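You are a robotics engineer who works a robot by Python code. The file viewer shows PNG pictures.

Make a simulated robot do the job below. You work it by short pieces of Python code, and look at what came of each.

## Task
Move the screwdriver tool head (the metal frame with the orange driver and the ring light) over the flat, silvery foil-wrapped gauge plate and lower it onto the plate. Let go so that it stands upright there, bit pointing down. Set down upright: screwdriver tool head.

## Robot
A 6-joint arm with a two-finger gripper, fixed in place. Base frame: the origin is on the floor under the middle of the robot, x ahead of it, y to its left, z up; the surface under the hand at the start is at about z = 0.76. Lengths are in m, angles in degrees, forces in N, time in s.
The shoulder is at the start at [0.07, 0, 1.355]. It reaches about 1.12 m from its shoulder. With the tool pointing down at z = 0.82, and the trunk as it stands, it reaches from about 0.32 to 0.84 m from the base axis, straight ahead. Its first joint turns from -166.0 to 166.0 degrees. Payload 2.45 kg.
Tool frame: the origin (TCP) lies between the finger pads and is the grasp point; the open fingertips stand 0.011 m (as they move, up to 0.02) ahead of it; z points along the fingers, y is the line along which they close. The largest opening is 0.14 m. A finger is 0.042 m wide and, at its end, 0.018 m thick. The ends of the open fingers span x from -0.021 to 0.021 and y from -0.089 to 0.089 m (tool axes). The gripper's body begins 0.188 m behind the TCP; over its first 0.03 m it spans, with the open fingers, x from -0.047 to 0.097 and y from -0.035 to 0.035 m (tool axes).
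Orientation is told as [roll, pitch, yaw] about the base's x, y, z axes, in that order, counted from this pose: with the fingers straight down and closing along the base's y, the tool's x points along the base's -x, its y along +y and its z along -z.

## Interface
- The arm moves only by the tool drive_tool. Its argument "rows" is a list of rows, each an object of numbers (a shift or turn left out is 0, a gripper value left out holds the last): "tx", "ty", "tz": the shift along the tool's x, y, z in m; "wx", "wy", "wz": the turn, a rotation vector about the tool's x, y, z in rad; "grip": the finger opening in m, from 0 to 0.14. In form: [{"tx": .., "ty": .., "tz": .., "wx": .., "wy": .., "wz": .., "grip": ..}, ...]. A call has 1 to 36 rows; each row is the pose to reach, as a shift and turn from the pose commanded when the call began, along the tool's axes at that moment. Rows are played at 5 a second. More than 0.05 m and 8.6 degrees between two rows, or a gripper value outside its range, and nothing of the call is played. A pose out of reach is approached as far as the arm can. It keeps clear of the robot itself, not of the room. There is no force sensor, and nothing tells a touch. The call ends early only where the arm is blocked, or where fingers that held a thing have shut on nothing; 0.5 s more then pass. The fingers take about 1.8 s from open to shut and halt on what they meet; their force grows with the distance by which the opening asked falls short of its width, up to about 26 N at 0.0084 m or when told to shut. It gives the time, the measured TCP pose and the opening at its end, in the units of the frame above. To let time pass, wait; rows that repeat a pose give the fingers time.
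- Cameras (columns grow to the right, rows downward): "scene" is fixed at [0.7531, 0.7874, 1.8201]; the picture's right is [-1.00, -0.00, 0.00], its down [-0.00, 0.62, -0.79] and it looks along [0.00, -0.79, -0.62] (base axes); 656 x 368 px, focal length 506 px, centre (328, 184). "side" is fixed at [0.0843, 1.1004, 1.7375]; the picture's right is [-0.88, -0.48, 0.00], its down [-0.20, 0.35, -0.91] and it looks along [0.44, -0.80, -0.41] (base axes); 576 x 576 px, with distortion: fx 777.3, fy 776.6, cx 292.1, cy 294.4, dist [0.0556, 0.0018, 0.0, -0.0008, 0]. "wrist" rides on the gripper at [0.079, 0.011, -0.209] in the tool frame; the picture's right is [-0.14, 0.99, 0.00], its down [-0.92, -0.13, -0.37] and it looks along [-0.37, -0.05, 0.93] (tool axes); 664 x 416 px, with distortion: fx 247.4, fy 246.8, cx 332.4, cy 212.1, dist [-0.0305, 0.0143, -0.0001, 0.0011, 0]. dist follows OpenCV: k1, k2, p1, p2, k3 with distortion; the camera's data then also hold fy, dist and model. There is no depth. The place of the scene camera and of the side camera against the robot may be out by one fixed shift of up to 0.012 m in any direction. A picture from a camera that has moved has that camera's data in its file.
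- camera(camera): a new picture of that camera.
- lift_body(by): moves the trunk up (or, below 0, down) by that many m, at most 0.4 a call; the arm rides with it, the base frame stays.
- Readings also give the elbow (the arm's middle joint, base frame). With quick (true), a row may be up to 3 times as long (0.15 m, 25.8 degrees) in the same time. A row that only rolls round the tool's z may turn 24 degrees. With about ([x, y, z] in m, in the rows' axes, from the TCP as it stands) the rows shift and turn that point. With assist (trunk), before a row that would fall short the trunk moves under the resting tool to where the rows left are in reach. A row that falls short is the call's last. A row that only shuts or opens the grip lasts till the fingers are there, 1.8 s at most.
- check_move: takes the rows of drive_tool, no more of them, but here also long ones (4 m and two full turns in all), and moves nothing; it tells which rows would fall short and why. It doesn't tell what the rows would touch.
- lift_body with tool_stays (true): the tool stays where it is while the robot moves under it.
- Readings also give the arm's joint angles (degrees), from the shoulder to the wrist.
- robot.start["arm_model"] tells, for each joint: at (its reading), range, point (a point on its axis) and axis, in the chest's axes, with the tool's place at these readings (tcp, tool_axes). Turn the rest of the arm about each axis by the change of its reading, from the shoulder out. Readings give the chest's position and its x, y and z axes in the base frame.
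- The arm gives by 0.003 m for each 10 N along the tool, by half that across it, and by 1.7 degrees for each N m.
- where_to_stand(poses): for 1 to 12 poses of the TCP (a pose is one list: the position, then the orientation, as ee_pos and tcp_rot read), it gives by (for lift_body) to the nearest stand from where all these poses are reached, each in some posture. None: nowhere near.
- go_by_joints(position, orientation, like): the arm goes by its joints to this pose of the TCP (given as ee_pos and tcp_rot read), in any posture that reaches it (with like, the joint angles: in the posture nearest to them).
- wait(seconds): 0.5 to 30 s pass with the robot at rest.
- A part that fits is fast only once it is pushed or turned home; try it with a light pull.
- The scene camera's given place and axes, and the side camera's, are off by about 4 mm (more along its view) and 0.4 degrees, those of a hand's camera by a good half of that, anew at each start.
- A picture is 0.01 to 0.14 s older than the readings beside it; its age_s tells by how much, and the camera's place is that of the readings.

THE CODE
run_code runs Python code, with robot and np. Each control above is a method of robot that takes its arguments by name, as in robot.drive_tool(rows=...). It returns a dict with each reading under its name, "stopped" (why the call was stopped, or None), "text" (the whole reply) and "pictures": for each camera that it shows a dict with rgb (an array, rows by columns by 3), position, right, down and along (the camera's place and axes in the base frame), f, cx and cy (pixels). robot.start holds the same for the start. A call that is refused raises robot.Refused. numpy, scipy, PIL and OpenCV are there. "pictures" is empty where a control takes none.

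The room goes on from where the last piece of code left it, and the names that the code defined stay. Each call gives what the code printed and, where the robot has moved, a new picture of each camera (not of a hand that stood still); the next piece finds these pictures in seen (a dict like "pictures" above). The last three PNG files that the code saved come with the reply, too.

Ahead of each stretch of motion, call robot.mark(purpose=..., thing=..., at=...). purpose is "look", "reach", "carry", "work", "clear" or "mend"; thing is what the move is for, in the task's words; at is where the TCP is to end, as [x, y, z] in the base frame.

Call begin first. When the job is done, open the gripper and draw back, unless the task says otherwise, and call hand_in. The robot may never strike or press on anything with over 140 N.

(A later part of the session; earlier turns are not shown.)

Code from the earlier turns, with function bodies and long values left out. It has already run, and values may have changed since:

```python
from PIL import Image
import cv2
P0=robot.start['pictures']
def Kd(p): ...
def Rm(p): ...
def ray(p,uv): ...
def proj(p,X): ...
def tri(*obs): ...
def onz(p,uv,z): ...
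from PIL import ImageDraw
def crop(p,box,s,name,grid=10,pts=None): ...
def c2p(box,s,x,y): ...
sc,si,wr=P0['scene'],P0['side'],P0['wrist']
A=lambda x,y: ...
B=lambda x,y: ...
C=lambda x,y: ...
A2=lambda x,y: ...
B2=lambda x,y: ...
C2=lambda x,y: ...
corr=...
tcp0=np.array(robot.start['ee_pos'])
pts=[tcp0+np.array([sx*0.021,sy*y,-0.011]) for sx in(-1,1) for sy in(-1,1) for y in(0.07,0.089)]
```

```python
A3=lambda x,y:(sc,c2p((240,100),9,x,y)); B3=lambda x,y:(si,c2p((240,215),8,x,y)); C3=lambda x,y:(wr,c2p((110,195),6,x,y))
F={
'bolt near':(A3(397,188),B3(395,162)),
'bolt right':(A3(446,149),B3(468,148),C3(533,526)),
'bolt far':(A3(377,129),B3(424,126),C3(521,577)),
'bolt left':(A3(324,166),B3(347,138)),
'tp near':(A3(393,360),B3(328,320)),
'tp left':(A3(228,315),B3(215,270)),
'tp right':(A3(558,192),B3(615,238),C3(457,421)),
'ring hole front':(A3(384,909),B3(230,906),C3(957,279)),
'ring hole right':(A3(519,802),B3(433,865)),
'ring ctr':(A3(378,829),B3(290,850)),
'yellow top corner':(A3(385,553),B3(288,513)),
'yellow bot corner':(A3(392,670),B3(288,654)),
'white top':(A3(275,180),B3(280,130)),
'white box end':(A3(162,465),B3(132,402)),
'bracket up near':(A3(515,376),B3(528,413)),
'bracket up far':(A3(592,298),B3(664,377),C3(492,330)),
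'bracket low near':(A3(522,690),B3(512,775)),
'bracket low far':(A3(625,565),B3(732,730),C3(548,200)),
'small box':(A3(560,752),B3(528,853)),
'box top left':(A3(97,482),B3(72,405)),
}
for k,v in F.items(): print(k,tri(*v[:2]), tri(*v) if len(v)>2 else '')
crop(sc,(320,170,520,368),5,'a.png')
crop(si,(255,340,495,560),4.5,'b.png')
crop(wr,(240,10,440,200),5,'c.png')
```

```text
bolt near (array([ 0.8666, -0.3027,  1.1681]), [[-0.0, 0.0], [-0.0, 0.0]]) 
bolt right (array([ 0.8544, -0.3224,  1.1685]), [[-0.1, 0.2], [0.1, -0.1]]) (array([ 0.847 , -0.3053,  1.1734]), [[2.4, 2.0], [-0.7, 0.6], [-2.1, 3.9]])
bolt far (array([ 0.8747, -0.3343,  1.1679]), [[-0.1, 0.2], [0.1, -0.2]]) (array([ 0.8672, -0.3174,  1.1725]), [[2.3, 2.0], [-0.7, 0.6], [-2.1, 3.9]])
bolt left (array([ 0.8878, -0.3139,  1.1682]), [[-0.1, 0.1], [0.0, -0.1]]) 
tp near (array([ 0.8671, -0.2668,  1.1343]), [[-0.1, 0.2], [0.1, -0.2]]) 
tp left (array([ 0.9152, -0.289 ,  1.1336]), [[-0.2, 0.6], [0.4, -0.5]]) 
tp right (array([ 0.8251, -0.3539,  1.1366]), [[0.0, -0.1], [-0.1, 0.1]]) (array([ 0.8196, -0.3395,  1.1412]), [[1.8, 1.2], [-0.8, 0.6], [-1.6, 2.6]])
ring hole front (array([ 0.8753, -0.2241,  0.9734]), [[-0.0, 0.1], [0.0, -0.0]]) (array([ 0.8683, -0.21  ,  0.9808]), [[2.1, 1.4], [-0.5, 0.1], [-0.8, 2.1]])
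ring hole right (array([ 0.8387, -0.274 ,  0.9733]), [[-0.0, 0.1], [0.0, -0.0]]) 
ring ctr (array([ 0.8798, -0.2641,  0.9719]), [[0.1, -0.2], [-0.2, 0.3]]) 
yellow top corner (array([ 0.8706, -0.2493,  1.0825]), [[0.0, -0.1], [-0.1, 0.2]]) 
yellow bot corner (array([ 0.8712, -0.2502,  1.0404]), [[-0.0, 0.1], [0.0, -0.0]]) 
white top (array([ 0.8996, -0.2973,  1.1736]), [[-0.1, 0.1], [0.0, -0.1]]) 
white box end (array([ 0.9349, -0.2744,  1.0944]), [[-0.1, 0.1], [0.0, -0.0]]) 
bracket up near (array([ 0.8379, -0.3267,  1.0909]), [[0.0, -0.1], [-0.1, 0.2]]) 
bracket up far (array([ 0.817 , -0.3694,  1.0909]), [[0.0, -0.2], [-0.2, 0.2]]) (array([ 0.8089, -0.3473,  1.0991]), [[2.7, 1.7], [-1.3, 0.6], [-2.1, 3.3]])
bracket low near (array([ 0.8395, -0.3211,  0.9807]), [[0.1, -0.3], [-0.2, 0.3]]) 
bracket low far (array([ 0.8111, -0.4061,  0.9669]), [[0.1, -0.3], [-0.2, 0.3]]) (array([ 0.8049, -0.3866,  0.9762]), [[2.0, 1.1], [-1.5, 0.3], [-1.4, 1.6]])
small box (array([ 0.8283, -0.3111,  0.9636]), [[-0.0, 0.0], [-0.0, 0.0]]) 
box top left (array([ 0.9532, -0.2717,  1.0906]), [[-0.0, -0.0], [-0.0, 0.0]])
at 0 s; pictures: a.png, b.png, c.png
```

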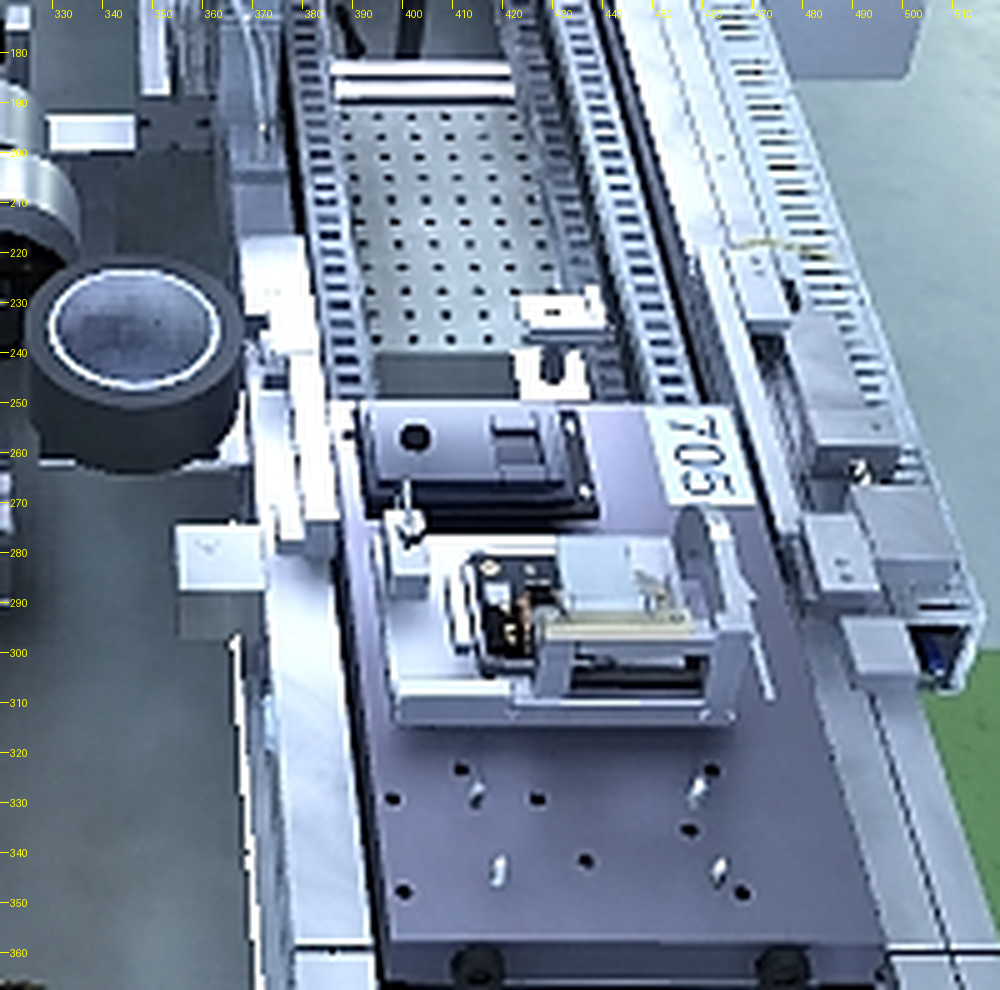

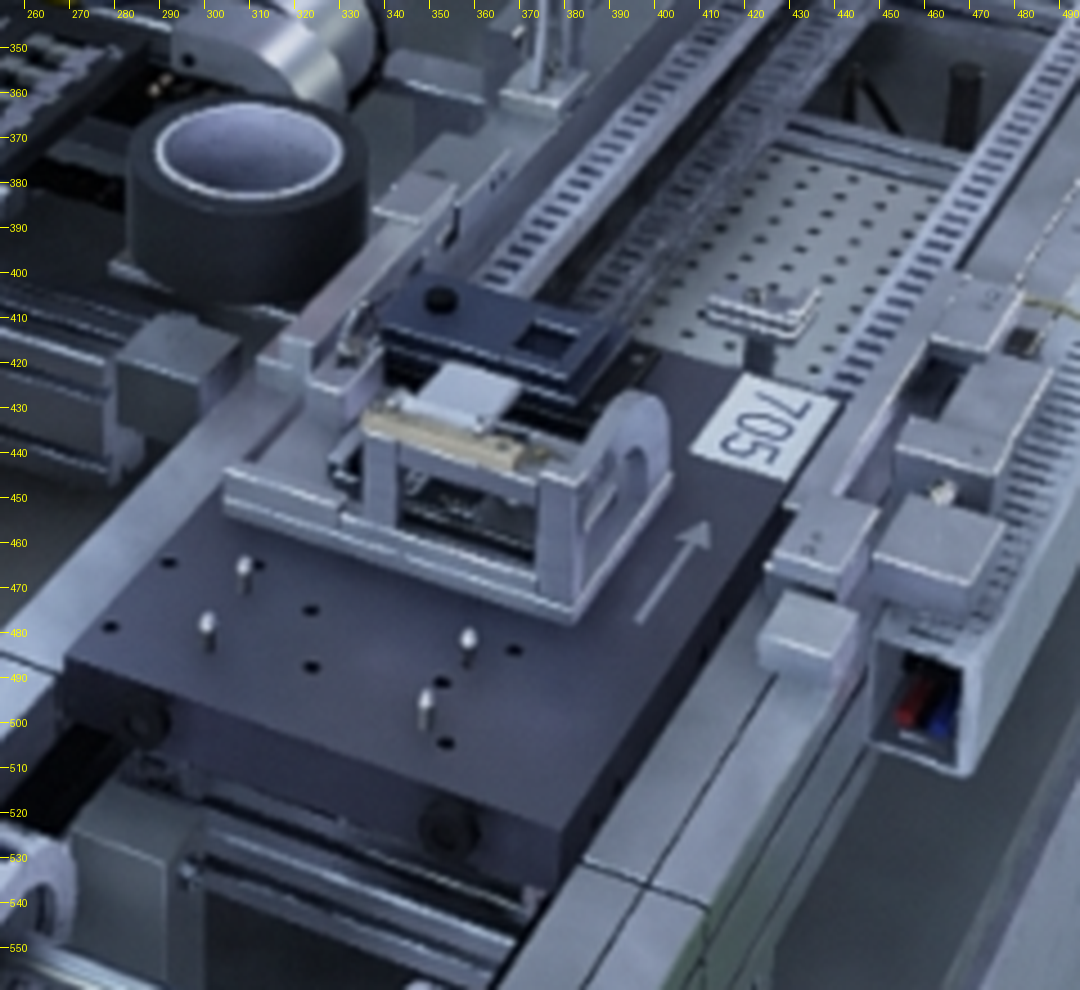

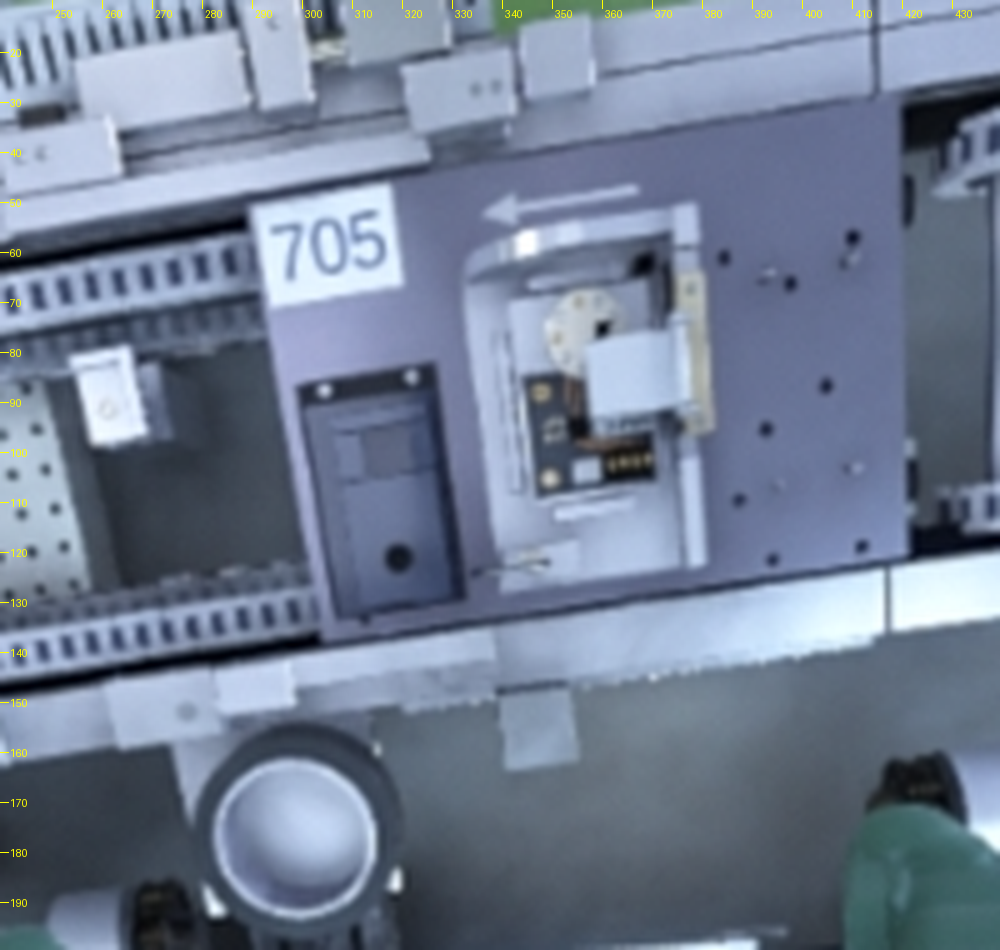

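```python
from scipy.optimize import least_squares
from scipy.spatial.transform import Rotation as Ro
A4=lambda x,y:(sc,c2p((320,170),5,x,y)); B4=lambda x,y:(si,c2p((255,340),4.5,x,y)); C4=lambda x,y:(wr,c2p((240,10),5,x,y))
G={
'h1':(A4(393,799),B4(169,563),C4(773,559)),
'h2':(A4(404,891),B4(111,627),C4(862,546)),
'h3':(A4(538,799),B4(311,610),C4(767,429)),
'h4':(A4(586,860),B4(311,667),C4(826,386)),
'h5':(A4(712,770),B4(515,650),C4(724,258)),
'h6':(A4(690,829),B4(442,682),C4(790,284)),
'h7':(A4(742,893),B4(446,743),C4(853,237)),
'lab1':(A4(649,406),B4(746,372),C4(268,306)),
'lab2':(A4(754,504),B4(785,481),C4(390,183)),
'lab3':(A4(667,505),B4(690,452),C4(403,285)),
'dome':(A4(135,329),B4(249,150),C4(296,838)),
'knob':(A4(415,435),B4(440,296),C4(398,558)),
'pc0':corr[0],'pc1':corr[1],'pc2':corr[2],'pc3':corr[3],'brass':corr[4],
'bolt right':F['bolt right'],'bolt far':F['bolt far'],'ring hole front':F['ring hole front'],
'bolt near':F['bolt near'],'bolt left':F['bolt left'],'ring hole right':F['ring hole right'],
'ylabel':(A(321,838),B(243,935),C(643,268)),
}
sc['name']='scene';si['name']='side';wr['name']='wrist'
def fix(p,x):
    q=dict(p);n=p['name'];R=Rm(p)
    U,_,Vt=np.linalg.svd(R);R=U@Vt
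    i={'scene':0,'side':6,'wrist':12}[n]
    q['position']=np.array(p['position'])+R.T@x[i:i+3]+(x[18:21] if n!='wrist' else 0)
    R=Ro.from_rotvec(x[i+3:i+6]).as_matrix()@R
    q['right'],q['down'],q['along']=R
    return q
sig=np.array([.004,.004,.006]+[.005]*3+[.004,.004,.006]+[.005]*3+[.0015,.0015,.002]+[.003]*3+[.007]*3)
def BA(G,extra=None):
    keys=list(G);X0=np.array([tri(*G[k])[0] for k in keys])
    def res(z):
        x=z[:21];X=z[21:].reshape(-1,3);r=[x/sig];cache={}
        for k,Xk in zip(keys,X):
            for p,uv in G[k]:
                if id(p) not in cache: cache[id(p)]=fix(p,x)
                r.append((proj(cache[id(p)],Xk)[0]-uv)/0.3)
        if extra: r.append(extra(x,dict(zip(keys,X))))
        return np.concatenate(r)
    s=least_squares(res,np.r_[np.zeros(21),X0.ravel()],x_scale=0.01,loss='soft_l1',f_scale=2)
    return s.x[:21],dict(zip(keys,s.x[21:].reshape(-1,3))),s
def flat(x,X):
    a=np.array([X[k][2] for k in('h1','h2','h3','h4','h5','h6','h7','lab1','lab2','lab3')]);b=np.array([X['pc%d'%i][2] for i in range(4)])
    return np.r_[a-a.mean(),b-b.mean()]/0.0005
xc,XX,s=BA(G,flat)
print((xc/sig).round(2),xc[18:],np.sqrt(np.mean(s.fun**2)))
for k in XX: print(k,XX[k].round(4))
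def T(*obs): return tri(*[(fix(p,xc),uv) for p,uv in obs])
for k,v in F.items(): print(k,T(*v))
print('driver top',T(A(415,253),B(530,305),C3(240,548)))
print('cable top',T(A(382,102),B(475,110)))
crop(fix(sc,xc),(355,0,435,150),5,'a.png',pts=pts)
crop(fix(si,xc),(265,0,385,220),4,'b.png',pts=pts)
```

```text
[ 0.07  0.21  0.33  0.64  0.16  0.41  0.25  0.53  0.06  0.07  0.68 -0.28
  0.02  0.24 -0.3  -0.42  0.5  -0.68 -0.68 -0.03 -1.86] [-0.00479411 -0.00018586 -0.0129949 ] 0.51833476878743
h1 [0.6056 0.1546 0.9284]
h2 [0.6057 0.1981 0.9284]
h3 [0.5463 0.1545 0.9285]
h4 [0.5315 0.1834 0.9284]
h5 [0.4718 0.1394 0.9283]
h6 [0.4868 0.1686 0.9284]
h7 [0.4718 0.1979 0.9283]
lab1 [ 0.4617 -0.0697  0.9287]
lab2 [ 0.4224 -0.0066  0.9285]
lab3 [ 0.4623 -0.007   0.9282]
dome [ 0.7061 -0.0995  0.9502]
knob [ 0.5791 -0.0262  0.9536]
pc0 [ 0.9147 -0.0397  0.94  ]
pc1 [ 0.7911 -0.0361  0.9398]
pc2 [0.7977 0.1341 0.9402]
pc3 [0.9197 0.1297 0.9403]
brass [ 0.8791 -0.0629  0.9301]
bolt right [ 0.8497 -0.313   1.1553]
bolt far [ 0.8702 -0.325   1.1547]
ring hole front [ 0.8703 -0.2143  0.9619]
bolt near [ 0.8618 -0.2933  1.155 ]
bolt left [ 0.8829 -0.3042  1.1552]
ring hole right [ 0.834  -0.264   0.9616]
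ylabel [ 0.8657 -0.2053  0.9457]
bolt near (array([ 0.8618, -0.2933,  1.155 ]), [[0.0, -0.1], [-0.1, 0.1]])
bolt right (array([ 0.8497, -0.313 ,  1.1553]), [[0.0, 0.1], [0.0, -0.0], [-0.0, 0.0]])
bolt far (array([ 0.8701, -0.3249,  1.1547]), [[-0.1, 0.0], [0.0, -0.1], [0.0, -0.1]])
bolt left (array([ 0.8829, -0.3042,  1.1552]), [[0.0, -0.0], [-0.0, 0.0]])
tp near (array([ 0.8623, -0.2575,  1.1215]), [[-0.0, 0.1], [0.1, -0.1]])
tp left (array([ 0.9099, -0.279 ,  1.121 ]), [[-0.2, 0.5], [0.3, -0.5]])
tp right (array([ 0.8223, -0.3486,  1.122 ]), [[-0.4, -0.6], [0.1, 0.1], [0.5, -0.6]])
ring hole front (array([ 0.8703, -0.2143,  0.962 ]), [[-0.1, 0.1], [0.0, -0.1], [-0.0, -0.1]])
ring hole right (array([ 0.834 , -0.264 ,  0.9616]), [[-0.0, 0.1], [0.0, -0.1]])
ring ctr (array([ 0.8747, -0.2538,  0.9605]), [[0.1, -0.2], [-0.2, 0.2]])
yellow top corner (array([ 0.8657, -0.2398,  1.0702]), [[0.1, -0.2], [-0.1, 0.2]])
yellow bot corner (array([ 0.8662, -0.2405,  1.0284]), [[-0.0, 0.0], [0.0, -0.0]])
white top (array([ 0.8945, -0.2877,  1.1606]), [[0.0, -0.0], [-0.0, 0.0]])
white box end (array([ 0.9294, -0.2641,  1.0822]), [[-0.0, 0.0], [0.0, -0.0]])
bracket up near (array([ 0.8334, -0.317 ,  1.0782]), [[0.1, -0.2], [-0.2, 0.2]])
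bracket up far (array([ 0.8115, -0.3568,  1.079 ]), [[0.5, -0.0], [-0.3, 0.4], [-0.2, 0.6]])
bracket low near (array([ 0.8349, -0.3107,  0.969 ]), [[0.1, -0.3], [-0.2, 0.3]])
bracket low far (array([ 0.8073, -0.3962,  0.9546]), [[-0.0, -0.4], [-0.2, 0.3], [0.1, -0.2]])
small box (array([ 0.8237, -0.3008,  0.9519]), [[0.0, -0.0], [-0.0, 0.0]])
box top left (array([ 0.9475, -0.2612,  1.0787]), [[0.0, -0.1], [-0.1, 0.1]])
driver top (array([ 0.8183, -0.3803,  1.1928]), [[-0.2, -0.2], [-0.5, -0.2], [-0.2, -0.9]])
cable top (array([ 0.8299, -0.3513,  1.2871]), [[-0.1, 0.4], [0.2, -0.4]])
at 0 s; pictures: a.png, b.png
```

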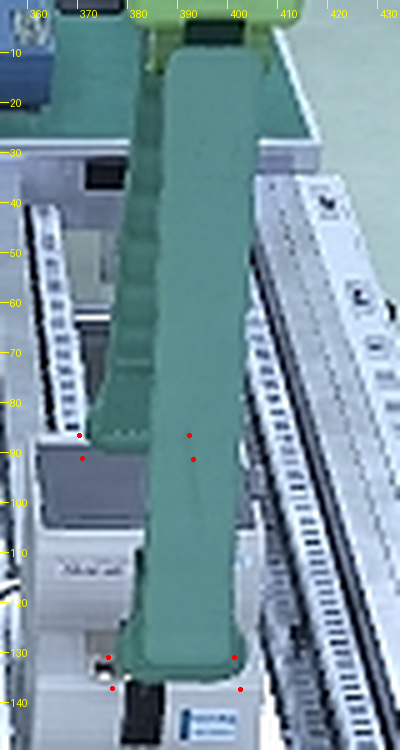

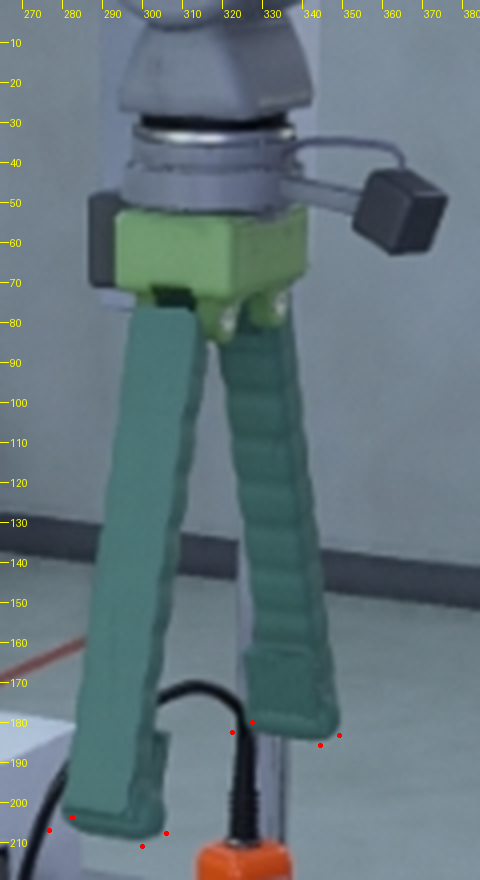

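```python
from scipy.interpolate import CubicSpline
fl=np.array([0.8662,-0.3089,0]);yawH=np.radians(-23.7)
nb=np.array([np.cos(yawH),np.sin(yawH),0]);uu=np.array([-np.sin(yawH),np.cos(yawH),0])
def H(X):
    X=np.atleast_2d(X)-fl;return np.c_[X@nb,X@uu,X[:,2]].round(4)
def fitcurve(tr,init):
    init=np.array(init,float);t=np.linspace(0,1,len(init));tt=np.linspace(0,1,500)
    cams=[fix(o[0][0],xc) for o in tr]
    def res(z):
        Pn=z.reshape(-1,3);c=CubicSpline(t,Pn)(tt);r=[]
        for cam,o in zip(cams,tr):
            q=proj(cam,c);dq=np.gradient(q,axis=0);dq/=np.linalg.norm(dq,axis=1)[:,None]+1e-9
            for _,uv in o:
                i=np.argmin(np.linalg.norm(q-uv,axis=1));e=q[i]-uv
                r.append(e[0]*dq[i,1]-e[1]*dq[i,0])
        return np.r_[r,np.diff(Pn,2,axis=0).ravel()*12,(Pn-init).ravel()*8,(Pn[0]-init[0])*500]
    s=least_squares(res,init.ravel(),x_scale=.01,diff_step=1e-4)
    print('rms',np.sqrt(np.mean(s.fun**2)))
    return CubicSpline(t,s.x.reshape(-1,3))(np.linspace(0,1,25))
print(T(A3(209,425),B3(203,360)), T(A3(368,335),B3(328,285)))
blk=fitcurve([[A(*q) for q in[(415,215),(413,160),(408,118),(382,102),(345,128),(300,182),(262,250),(235,320),(222,390),(217,480),(217,525)]],
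 [B(*q) for q in[(530,260),(530,190),(518,135),(475,110),(430,120),(298,232),(270,295),(250,370),(235,470),(228,540)]],
 [C3(*q) for q in[(200,580),(150,620),(95,678),(62,740),(90,795),(170,820),(280,825),(390,818),(470,803)]]],
 [[.8183,-.3803,1.195],[.8183,-.3803,1.24],[.83,-.37,1.275],[.865,-.35,1.26],[.895,-.325,1.21],[.91,-.31,1.15],[.915,-.30,1.085]])
print(H(blk))
wht=fitcurve([[A3(*q) for q in[(160,420),(160,350),(185,285),(225,225),(275,183),(325,205),(360,255),(369,325)]],
 [B3(*q) for q in[(132,350),(137,280),(165,220),(215,172),(280,133),(315,165),(330,230),(328,285)]]],
 [[.9294,-.2641,1.082],[.928,-.264,1.12],[.905,-.26,1.165],[.88,-.256,1.165],[.875,-.254,1.125]])
print(H(wht))
# bit & bottoms
def onxy(o,xy):
    a,v=ray(fix(o[0],xc),o[1]);t=((np.array(xy)-a[:2])@v[:2])/(v[:2]@v[:2]);return (a+t*v).round(4)
print('bit',onxy(B3(673,895),(.8183,-.3803)),onxy(B3(675,740),(.8183,-.3803)))
for z in(0.92,0.93,0.94):
    print(z,[onz(fix(sc,xc),(250,v),z) for v in(185,197,210)])
print('rail corner',T(A3(604,905),B3(425,1040)))
crop(fix(sc,xc),(220,40,380,240),5,'a.png',pts=np.r_[blk,wht])
crop(fix(si,xc),(220,150,380,370),5,'b.png',pts=np.r_[blk,wht])
crop(fix(si,xc),(285,280,355,350),14,'c.png')
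```

```text
(array([ 0.9159, -0.2769,  1.0904]), [[0.4, -1.1], [-0.8, 1.1]]) (array([ 0.869 , -0.2671,  1.1255]), [[0.2, -0.6], [-0.4, 0.6]])
rms 0.17700641522033794
[[-1.5000e-02 -8.4400e-02  1.1950e+00]
 [-1.5800e-02 -8.4600e-02  1.2083e+00]
 [-1.6400e-02 -8.4800e-02  1.2218e+00]
 [-1.6800e-02 -8.4600e-02  1.2352e+00]
 [-1.6900e-02 -8.3800e-02  1.2479e+00]
 [-1.6700e-02 -8.2000e-02  1.2595e+00]
 [-1.6100e-02 -7.8700e-02  1.2695e+00]
 [-1.5200e-02 -7.3800e-02  1.2774e+00]
 [-1.3900e-02 -6.6900e-02  1.2827e+00]
 [-1.2100e-02 -5.7700e-02  1.2851e+00]
 [-1.0000e-02 -4.6800e-02  1.2848e+00]
 [-7.4000e-03 -3.4900e-02  1.2822e+00]
 [-4.6000e-03 -2.2700e-02  1.2778e+00]
 [-1.4000e-03 -1.0700e-02  1.2718e+00]
 [ 2.0000e-03  6.0000e-04  1.2642e+00]
 [ 5.8000e-03  1.0500e-02  1.2550e+00]
 [ 1.0000e-02  1.8700e-02  1.2441e+00]
 [ 1.4500e-02  2.4800e-02  1.2314e+00]
 [ 1.9200e-02  2.9100e-02  1.2171e+00]
 [ 2.3700e-02  3.2100e-02  1.2013e+00]
 [ 2.7900e-02  3.4100e-02  1.1843e+00]
 [ 3.1400e-02  3.5800e-02  1.1662e+00]
 [ 3.4100e-02  3.7400e-02  1.1473e+00]
 [ 3.5600e-02  3.9500e-02  1.1277e+00]
 [ 3.5800e-02  4.2500e-02  1.1076e+00]]
rms 0.21246104357115803
[[ 3.9500e-02  6.6000e-02  1.0821e+00]
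 [ 3.9400e-02  6.7600e-02  1.0929e+00]
 [ 3.8900e-02  6.7600e-02  1.1030e+00]
 [ 3.8000e-02  6.6400e-02  1.1123e+00]
 [ 3.6900e-02  6.4100e-02  1.1209e+00]
 [ 3.5500e-02  6.0900e-02  1.1287e+00]
 [ 3.3700e-02  5.7100e-02  1.1357e+00]
 [ 3.1800e-02  5.2900e-02  1.1419e+00]
 [ 2.9500e-02  4.8600e-02  1.1472e+00]
 [ 2.7000e-02  4.4200e-02  1.1516e+00]
 [ 2.4300e-02  4.0200e-02  1.1552e+00]
 [ 2.1300e-02  3.6600e-02  1.1578e+00]
 [ 1.8100e-02  3.3700e-02  1.1594e+00]
 [ 1.4800e-02  3.1700e-02  1.1601e+00]
 [ 1.1300e-02  3.0500e-02  1.1599e+00]
 [ 7.8000e-03  3.0000e-02  1.1590e+00]
 [ 4.4000e-03  3.0100e-02  1.1576e+00]
 [ 1.0000e-03  3.0600e-02  1.1556e+00]
 [-2.1000e-03  3.1400e-02  1.1534e+00]
 [-5.0000e-03  3.2500e-02  1.1509e+00]
 [-7.5000e-03  3.3600e-02  1.1484e+00]
 [-9.6000e-03  3.4700e-02  1.1460e+00]
 [-1.1200e-02  3.5700e-02  1.1437e+00]
 [-1.2200e-02  3.6300e-02  1.1418e+00]
 [-1.2500e-02  3.6600e-02  1.1404e+00]]
bit [ 0.8175 -0.3807  0.9055] [ 0.8176 -0.3807  0.9562]
0.92 [array([ 0.9721, -0.3316,  0.92  ]), array([ 0.9655, -0.2787,  0.92  ]), array([ 0.9587, -0.2247,  0.92  ])]
0.93 [array([ 0.9696, -0.319 ,  0.93  ]), array([ 0.963 , -0.2667,  0.93  ]), array([ 0.9563, -0.2133,  0.93  ])]
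0.94 [array([ 0.9671, -0.3064,  0.94  ]), array([ 0.9605, -0.2546,  0.94  ]), array([ 0.9539, -0.2019,  0.94  ])]
rail corner (array([ 0.8118, -0.2321,  0.9362]), [[-1.4, 3.7], [2.9, -3.8]])
at 0 s; pictures: a.png, b.png, c.png
```

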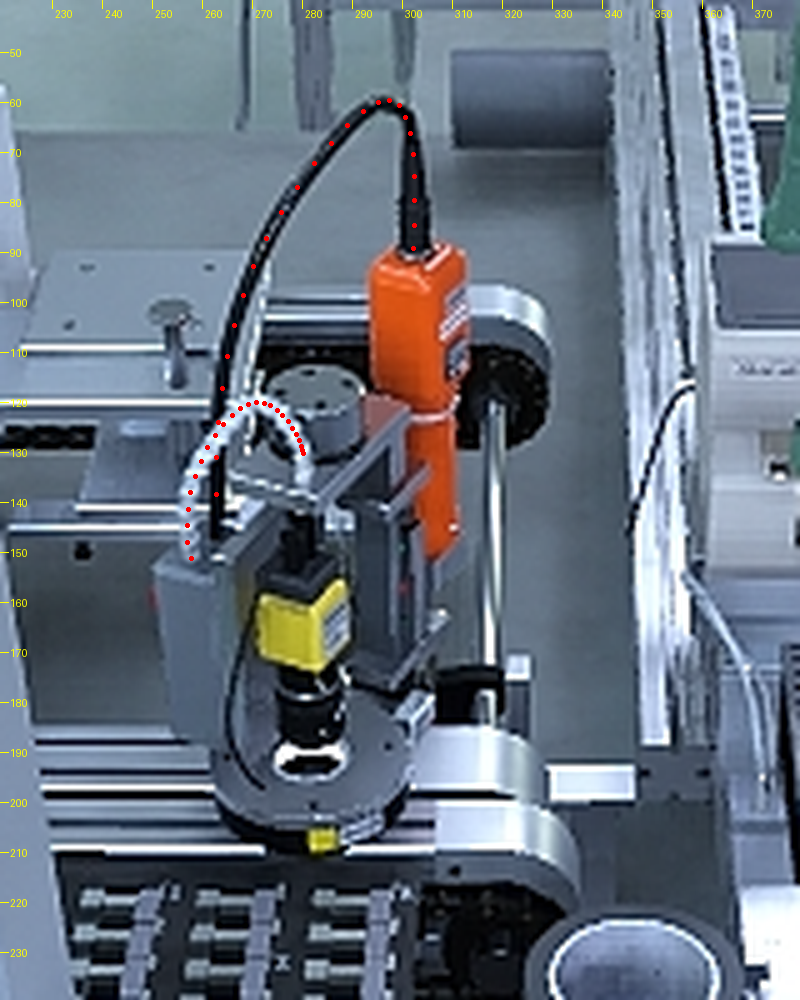

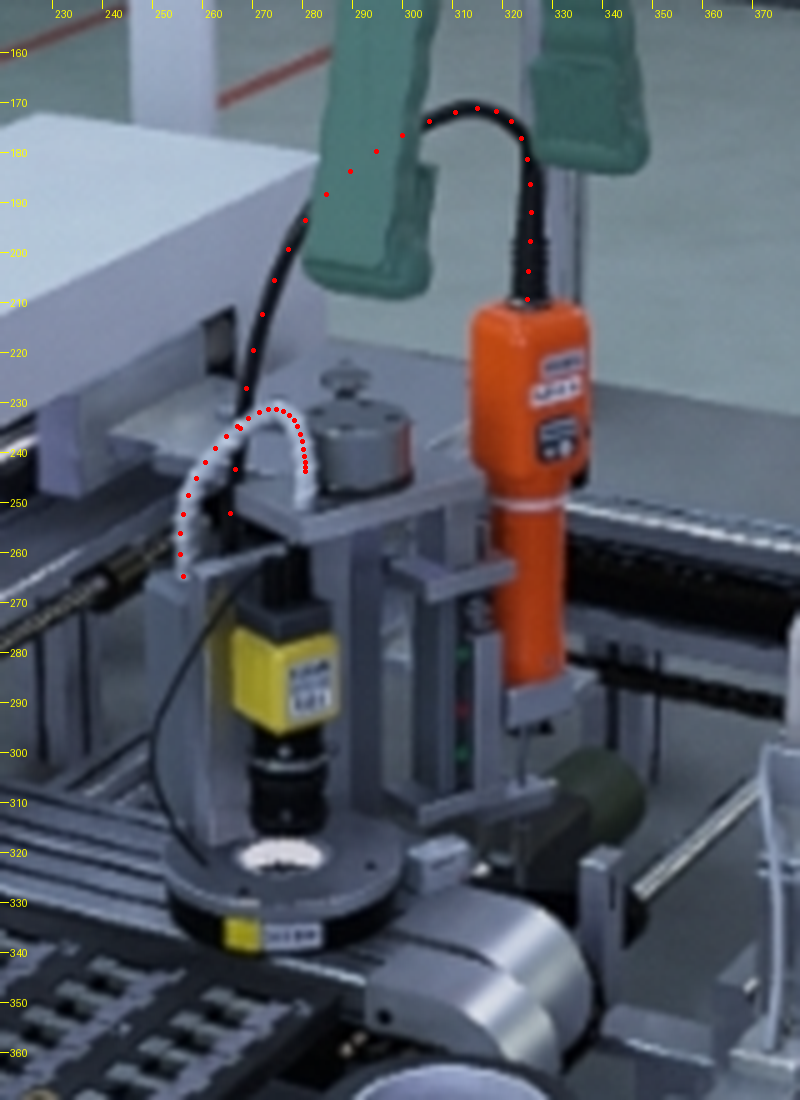

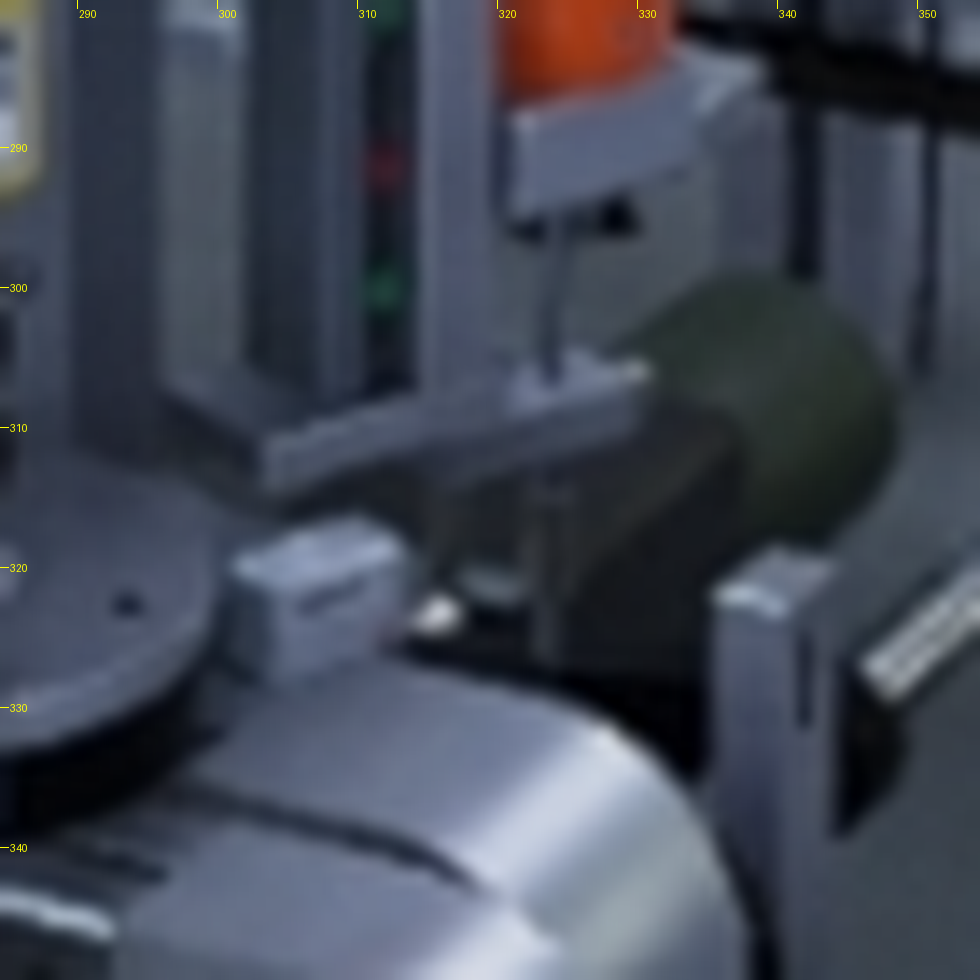

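```python
from scipy.spatial.transform import Slerp
np.set_printoptions(suppress=True,precision=4,linewidth=150)
R0=np.diag([-1.,1,-1])
def Rt(rpy): return Ro.from_euler('xyz',rpy,degrees=True).as_matrix()@R0
cmd={'p':np.array([0.6491,-0.0026,1.3628]),'R':Rt([0,0,0]),'g':0.14}
def rows_of(poses):
    out=[]
    for p,R,g in poses:
        t=cmd['R'].T@(p-cmd['p']);w=Ro.from_matrix(cmd['R'].T@R).as_rotvec()
        r=dict(tx=t[0],ty=t[1],tz=t[2],wx=w[0],wy=w[1],wz=w[2])
        if g is not None:r['grip']=g
        out.append({k:float(v) for k,v in r.items()})
    return out
def line(p1,R1,g1,n,p0=None,Ra=None,g0=None):
    p0=cmd['p'] if p0 is None else p0;Ra=cmd['R'] if Ra is None else Ra;g0=cmd['g'] if g0 is None else g0
    sl=Slerp([0,1],Ro.from_matrix([Ra,R1]));o=[]
    for i in range(1,n+1):
        s=i/n;s=s*s*(3-2*s)
        o.append((p0+(np.array(p1)-p0)*s,sl(s).as_matrix(),None if g1 is None else g0+(g1-g0)*s))
    return o
def go(poses,**kw):
    r=robot.drive_tool(rows=rows_of(poses),**kw)
    cmd['p'],cmd['R']=poses[-1][0].copy(),poses[-1][1].copy()
    for q in poses:
        if q[2] is not None: cmd['g']=q[2]
    print(r['text']);print('stopped',r['stopped'],'cmd',cmd['p'])
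    return r
Rg=Rt([0,-35,-23.7]);pg=fl+np.array([0,0,1.15])
pre=pg-0.14*Rg[:,2]
path=line(pre,Rg,0.09,13)
ck=robot.check_move(rows=rows_of(path+[(pg,Rg,0.09)]));print(pre,ck['text'])
```

```text
[ 0.7927 -0.2766  1.2647] every row is in reach
at 0 s; pictures: scene, wrist, side
```

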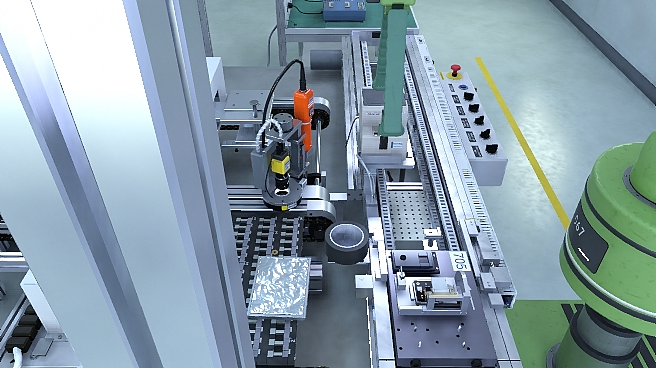

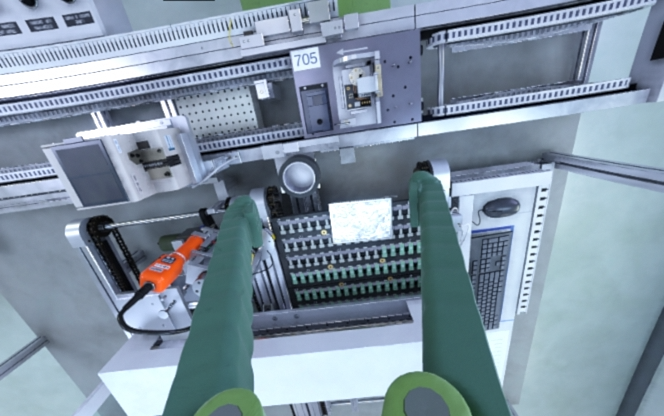

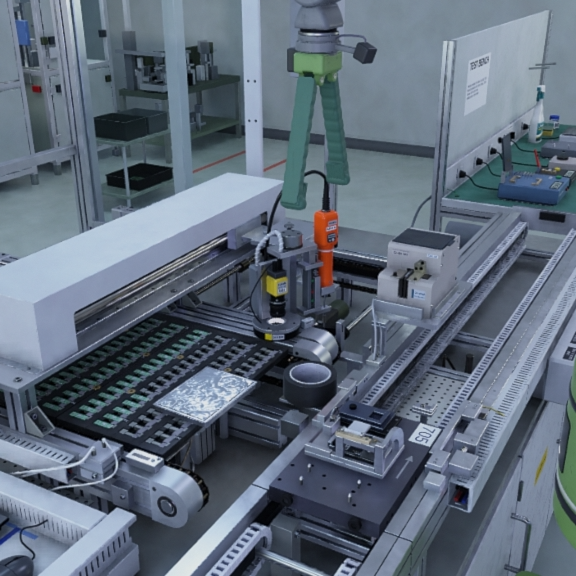

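```python
robot.mark(purpose="reach",thing="screwdriver tool head",at=pg.tolist())
r=go(path)
P1={}
def snap():
    o={}
    for n in('scene','side','wrist'):
        q=robot.camera(camera=n)['pictures'][n];q['name']=n;o[n]=q
    return o
P1=snap()
print(proj(fix(P1['wrist'],xc),pg))
crop(P1['wrist'],(230,60,430,260),5.5,'a.png')
crop(P1['side'],(220,150,380,370),5,'b.png')
```

```text
time_s: 3.0
ee_pos: [0.7929, -0.2763, 1.2625]
tcp_rot: [0.1, -34.9, -23.8]
opening: 0.0905
joint angles: [20.1, 30.2, 0.0, 91.6, -5.1, 23.4, 7.7]
elbow: [0.3011, -0.0841, 1.6937]
joints allow a turn about the tool's z of: [160.0, -180.0]
trunk travel left (down, up): [-0.165, 0.065]
chest position: [0.0405, 0.0009, 1.354]
chest axes: [[1.0, 0.0, 0.0002], [0.0, 1.0, -0.0001], [-0.0002, 0.0001, 1.0]]
stopped None cmd [ 0.7927 -0.2766  1.2647]
[[332.6666 175.0901]]
at 3 s; pictures: scene, wrist, side, a.png, b.png
```

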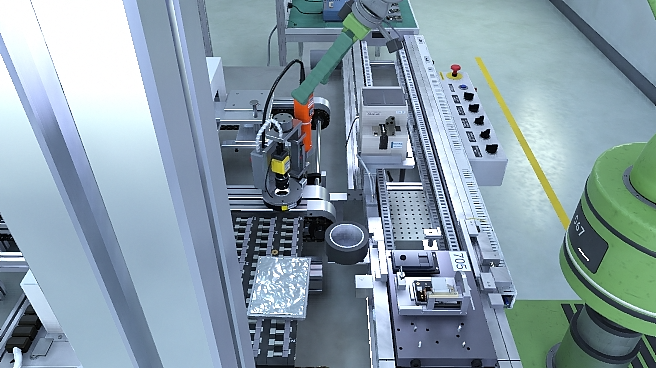

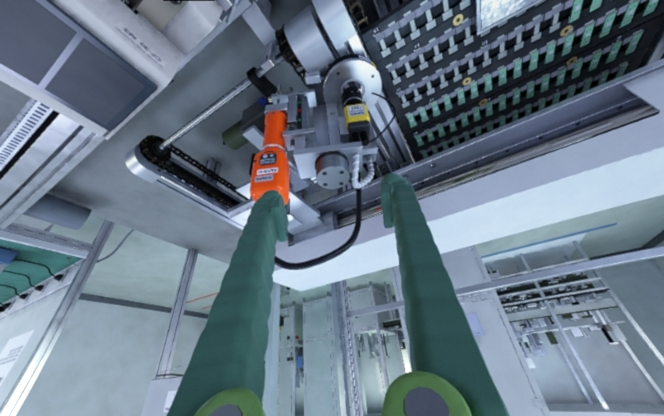

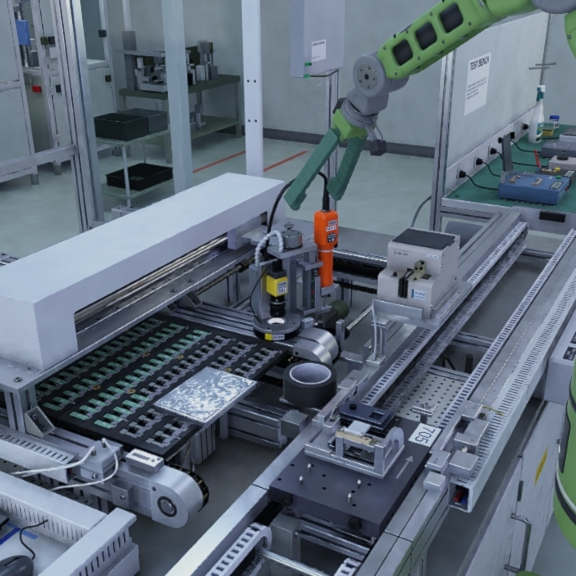

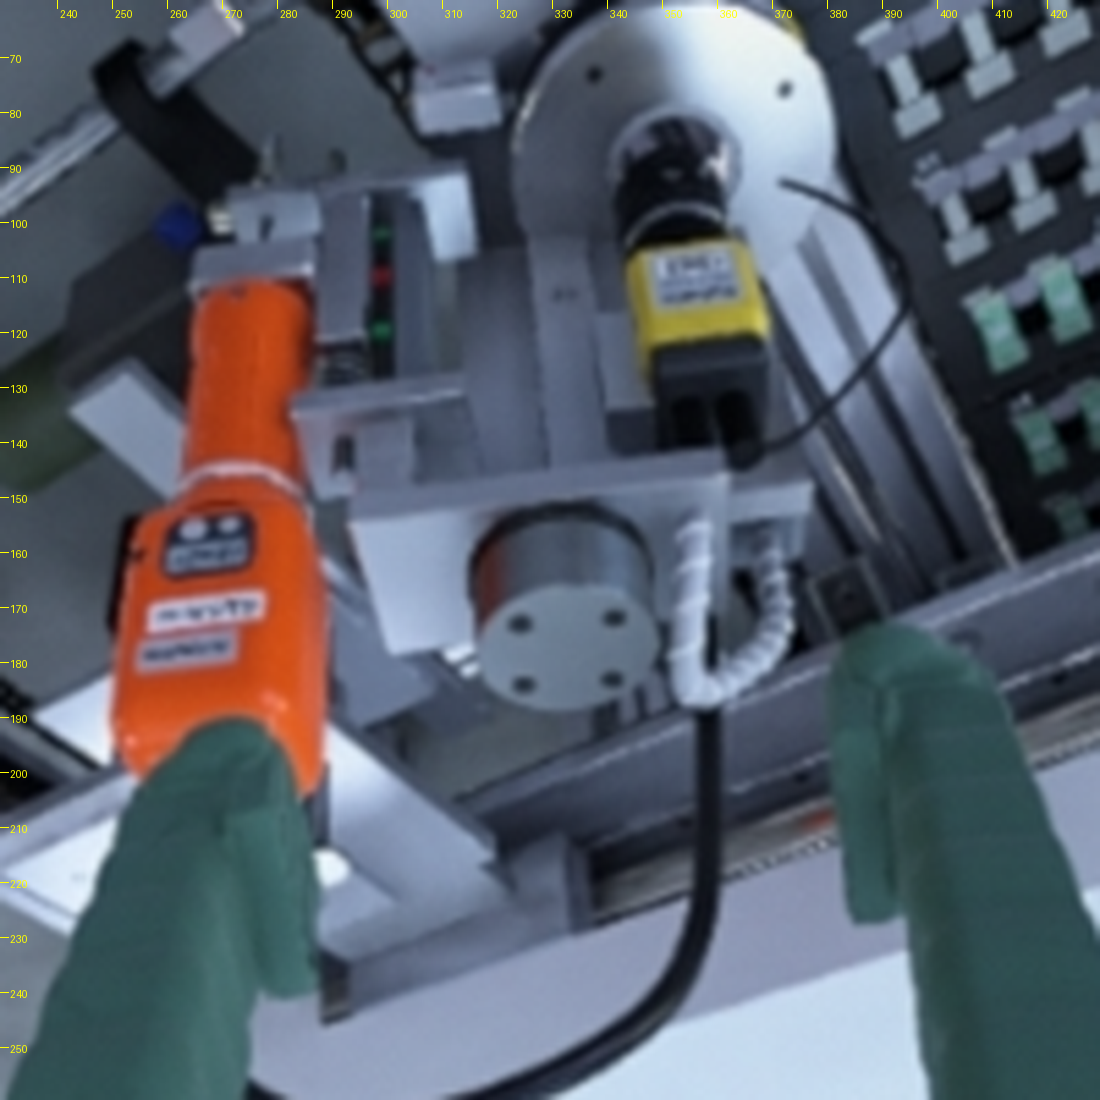

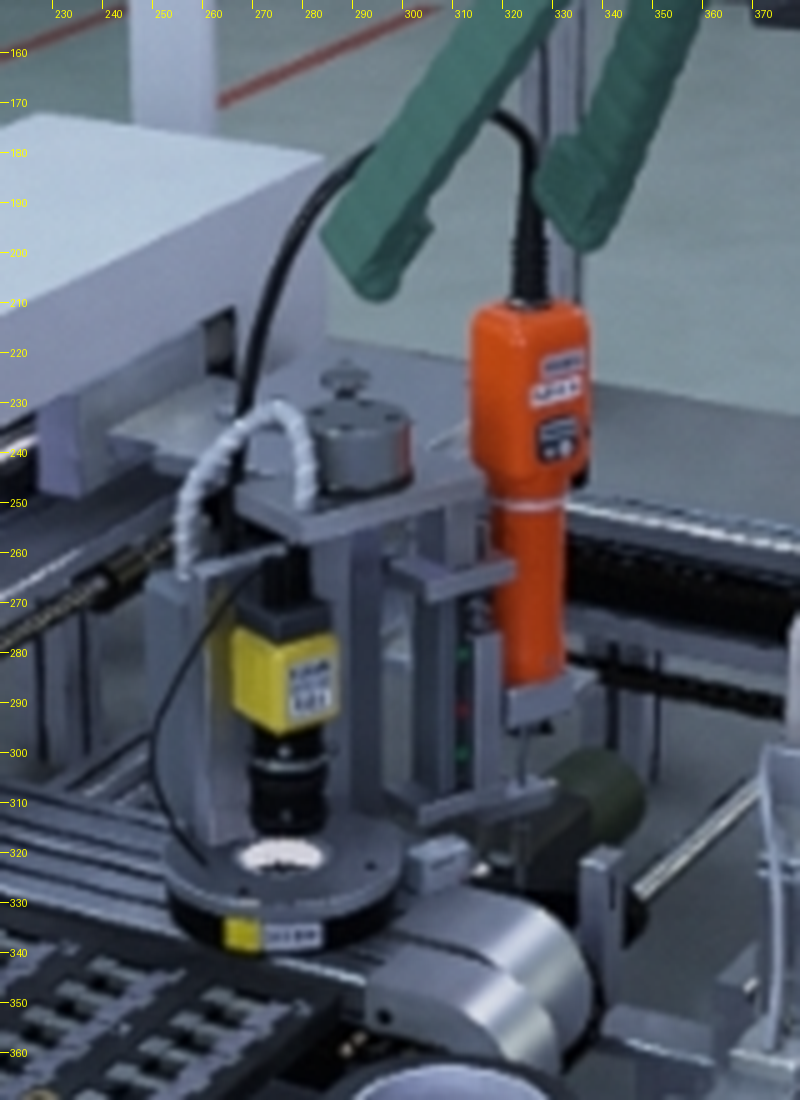

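```python
w1=P1['wrist'];D=lambda x,y:(w1,c2p((230,60),5.5,x,y))
G['bolt near']=F['bolt near']+(D(614,618),);G['bolt right']=F['bolt right']+(D(520,624),)
G['bolt far']=F['bolt far']+(D(523,684),);G['bolt left']=F['bolt left']+(D(613,679),)
G['ring hole front']=F['ring hole front']+(D(785,89),);G['ring hole right']=F['ring hole right']+(D(594,74),)
G['red']=(A3(546,517),B3(580,617),D(380,277));G['green']=(A3(546,445),B3(580,524),D(381,329))
G['brass']=corr[4]+((w1,(457.5,19.5)),)
xc,XX,s=BA(G,flat)
print((xc/sig).round(2),xc[18:],np.sqrt(np.mean(s.fun**2)))
for k in XX: print(k,XX[k].round(4),T(*G[k])[1])
fl=np.mean([XX['bolt '+k] for k in('near','right','far','left')],0);print(fl);zf=fl[2];fl[2]=0
for k,d in(('tp near',D(728,476)),('tp right',D(351,522)),('bracket up far',D(293,404)),('bracket up near',D(463,384)),('bracket low far',D(229,195)),('bracket low near',D(466,174)),('yellow top corner',D(768,334))):
    t=T(*F[k],d);print(k,t,H(t[0]))
t=T(B3(673,895),D(270,135));print('bit tip',t,H(t[0]))
t=T(A3(368,335),B3(328,290),D(695,522));print('white base',t,H(t[0]))
W=fix(w1,xc)
print('flange edges',H([onz(W,D(*q)[1],zf) for q in[(479,650),(658,645),(568,585),(568,710)]]))
print('tp',H([onz(W,D(*q)[1],1.122) for q in[(728,476),(351,522),(390,654),(712,615)]]))
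wht=fitcurve([[A3(*q) for q in[(160,420),(160,350),(185,285),(225,225),(275,183),(325,205),(360,255),(369,325)]],
 [B3(*q) for q in[(132,350),(137,280),(165,220),(215,172),(280,133),(315,165),(330,230),(328,285)]],
 [D(*q) for q in[(770,560),(779,610),(765,655),(735,683),(700,693),(686,660),(689,590),(694,530)]]],
 [[.9294,-.2641,1.082],[.926,-.266,1.125],[.898,-.285,1.16],[.875,-.278,1.15],[.869,-.267,1.12]])
print(H(wht))
crop(w1,(240,30,340,120),11,'a.png')
crop(w1,(280,130,390,210),10,'b.png')
crop(P1['scene'],(280,140,340,210),14,'c.png')
```

```text
[-0.22  0.09  0.12  0.94  0.83  0.6   0.59  0.74 -0.26  0.19  1.19 -0.3  -0.39  0.96 -0.68  0.2   0.58  0.1  -0.95  0.18 -1.48] [-0.0066  0.0013 -0.0103] 0.5480163990372452
h1 [0.6073 0.1539 0.9258] [[0.1, 0.0], [0.1, 0.0], [0.0, 0.2]]
h2 [0.6072 0.1976 0.9258] [[0.2, 0.1], [0.1, -0.0], [-0.0, 0.2]]
h3 [0.5476 0.1537 0.9259] [[0.0, 0.1], [-0.0, -0.1], [-0.0, 0.0]]
h4 [0.5327 0.1827 0.9258] [[-0.1, 0.1], [0.1, -0.1], [0.0, -0.0]]
h5 [0.4728 0.1383 0.9257] [[-0.1, -0.0], [-0.1, 0.0], [-0.0, -0.1]]
h6 [0.4878 0.1677 0.9258] [[-0.1, 0.0], [0.1, -0.0], [0.0, 0.0]]
h7 [0.4726 0.1971 0.9257] [[-0.1, -0.0], [0.1, 0.0], [0.0, 0.0]]
lab1 [ 0.463  -0.0718  0.926 ] [[-0.6, -0.2], [0.2, 0.1], [0.1, -0.5]]
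lab2 [ 0.4234 -0.0086  0.9258] [[0.2, 0.2], [-0.0, -0.2], [-0.1, 0.2]]
lab3 [ 0.4635 -0.0089  0.9255] [[0.2, -0.0], [-0.4, 0.1], [-0.1, -0.1]]
dome [ 0.7091 -0.1015  0.9475] [[0.1, -0.2], [0.1, 0.2], [0.1, 0.1]]
knob [ 0.581 -0.028  0.951] [[0.0, -0.0], [0.0, 0.1], [0.0, 0.1]]
pc0 [ 0.9188 -0.0408  0.9375] [[-0.1, -0.5], [-0.2, 0.3], [0.1, -0.2]]
pc1 [ 0.7944 -0.0374  0.9373] [[0.0, -0.1], [0.1, 0.2], [0.1, 0.1]]
pc2 [0.8005 0.1337 0.9378] [[-0.1, -0.1], [0.3, 0.2], [0.2, 0.1]]
pc3 [0.9234 0.1296 0.9379] [[0.1, 0.1], [-0.3, -0.3], [-0.2, -0.2]]
brass [ 0.8833 -0.064   0.9278] [[0.0, -0.0], [-0.2, -0.1], [0.0, 0.1], [-0.2, -0.4]]
bolt right [ 0.8542 -0.317   1.153 ] [[-0.0, 0.1], [0.1, 0.0], [-0.1, -0.1], [0.2, 0.2]]
bolt far [ 0.8749 -0.329   1.1526] [[-0.1, -0.0], [0.0, -0.1], [-0.0, -0.2], [0.1, -0.0]]
ring hole front [ 0.8748 -0.2166  0.9594] [[-0.1, 0.0], [-0.1, -0.1], [0.1, -0.1], [-0.2, -0.1]]
bolt near [ 0.8659 -0.2961  1.1533] [[0.1, -0.1], [-0.1, 0.1], [-0.0, 0.2]]
bolt left [ 0.8874 -0.3081  1.1529] [[0.0, -0.0], [0.1, 0.1], [0.1, 0.2]]
ring hole right [ 0.8379 -0.266   0.9593] [[0.1, 0.1], [-0.1, -0.1], [-0.1, 0.1]]
ylabel [ 0.8701 -0.2079  0.9427] [[0.3, 0.4], [-0.0, -0.2], [-0.2, 0.3]]
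red [ 0.8331 -0.3453  1.0063] [[-0.1, 0.3], [0.1, -0.3], [-0.1, -0.1]]
green [ 0.8322 -0.3439  1.0351] [[-0.2, -0.1], [0.3, 0.0], [0.2, -0.1]]
[ 0.8706 -0.3126  1.153 ]
tp near (array([ 0.8668, -0.2596,  1.1205]), [[-0.2, -0.0], [-0.2, -0.4], [-0.4, -0.8]]) [[-0.0248  0.047   1.1205]]
tp right (array([ 0.8261, -0.3507,  1.1207]), [[-0.3, -0.6], [-0.0, 0.1], [1.0, -0.8], [-0.5, 0.5]]) [[-0.0254 -0.0528  1.1207]]
bracket up far (array([ 0.8158, -0.3615,  1.0759]), [[0.6, -0.0], [-0.1, 0.6], [-0.4, 0.4], [0.5, 0.5]]) [[-0.0305 -0.0668  1.0759]]
bracket up near (array([ 0.8368, -0.3191,  1.0762]), [[0.4, -0.1], [-0.1, 0.4], [0.2, 0.9]]) [[-0.0283 -0.0196  1.0762]]
bracket low far (array([ 0.8096, -0.3934,  0.9555]), [[0.6, -0.2], [-0.7, 0.0], [1.6, -0.6], [-1.4, 1.9]]) [[-0.0233 -0.0985  0.9555]]
bracket low near (array([ 0.84  , -0.3156,  0.9652]), [[-0.1, -0.5], [-0.2, 0.4], [-0.0, -0.3]]) [[-0.0268 -0.0151  0.9652]]
yellow top corner (array([ 0.8704, -0.2412,  1.0695]), [[-0.2, -0.3], [-0.7, -0.3], [-0.6, -1.3]]) [[-0.0289  0.0653  1.0695]]
bit tip (array([ 0.8216, -0.385 ,  0.9019]), [[0.2, 0.1], [0.2, 0.2]]) [[-0.0157 -0.086   0.9019]]
white base (array([ 0.8747, -0.273 ,  1.122 ]), [[-0.2, -0.7], [-0.3, 0.2], [-0.2, -1.1]]) [[-0.0121  0.0379  1.122 ]]
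flange edges [[-0.0058 -0.0227  1.153 ]
 [ 0.0019  0.0237  1.153 ]
 [-0.0249  0.0029  1.153 ]
 [ 0.0237 -0.0027  1.153 ]]
tp [[-0.0245  0.0472  1.122 ]
 [-0.0274 -0.0515  1.122 ]
 [ 0.0249 -0.0529  1.122 ]
 [ 0.0275  0.0416  1.122 ]]
rms 0.37158764103526354
[[ 0.035   0.066   1.0819]
 [ 0.0384  0.0664  1.0905]
 [ 0.0405  0.0657  1.099 ]
 [ 0.0413  0.064   1.1073]
 [ 0.0412  0.0616  1.1154]
 [ 0.0401  0.0585  1.1232]
 [ 0.0382  0.055   1.1304]
 [ 0.0357  0.0512  1.1371]
 [ 0.0327  0.0474  1.143 ]
 [ 0.0292  0.0436  1.1482]
 [ 0.0255  0.04    1.1525]
 [ 0.0217  0.0369  1.1557]
 [ 0.0178  0.0343  1.1579]
 [ 0.0141  0.0325  1.1588]
 [ 0.0105  0.0313  1.1587]
 [ 0.007   0.0306  1.1578]
 [ 0.0039  0.0305  1.1561]
 [ 0.0009  0.0307  1.154 ]
 [-0.0018  0.0312  1.1515]
 [-0.0041  0.0319  1.1489]
 [-0.0061  0.0327  1.1463]
 [-0.0077  0.0335  1.144 ]
 [-0.0089  0.0341  1.142 ]
 [-0.0097  0.0346  1.1406]
 [-0.01    0.0348  1.14  ]]
at 3 s; pictures: a.png, b.png, c.png
```

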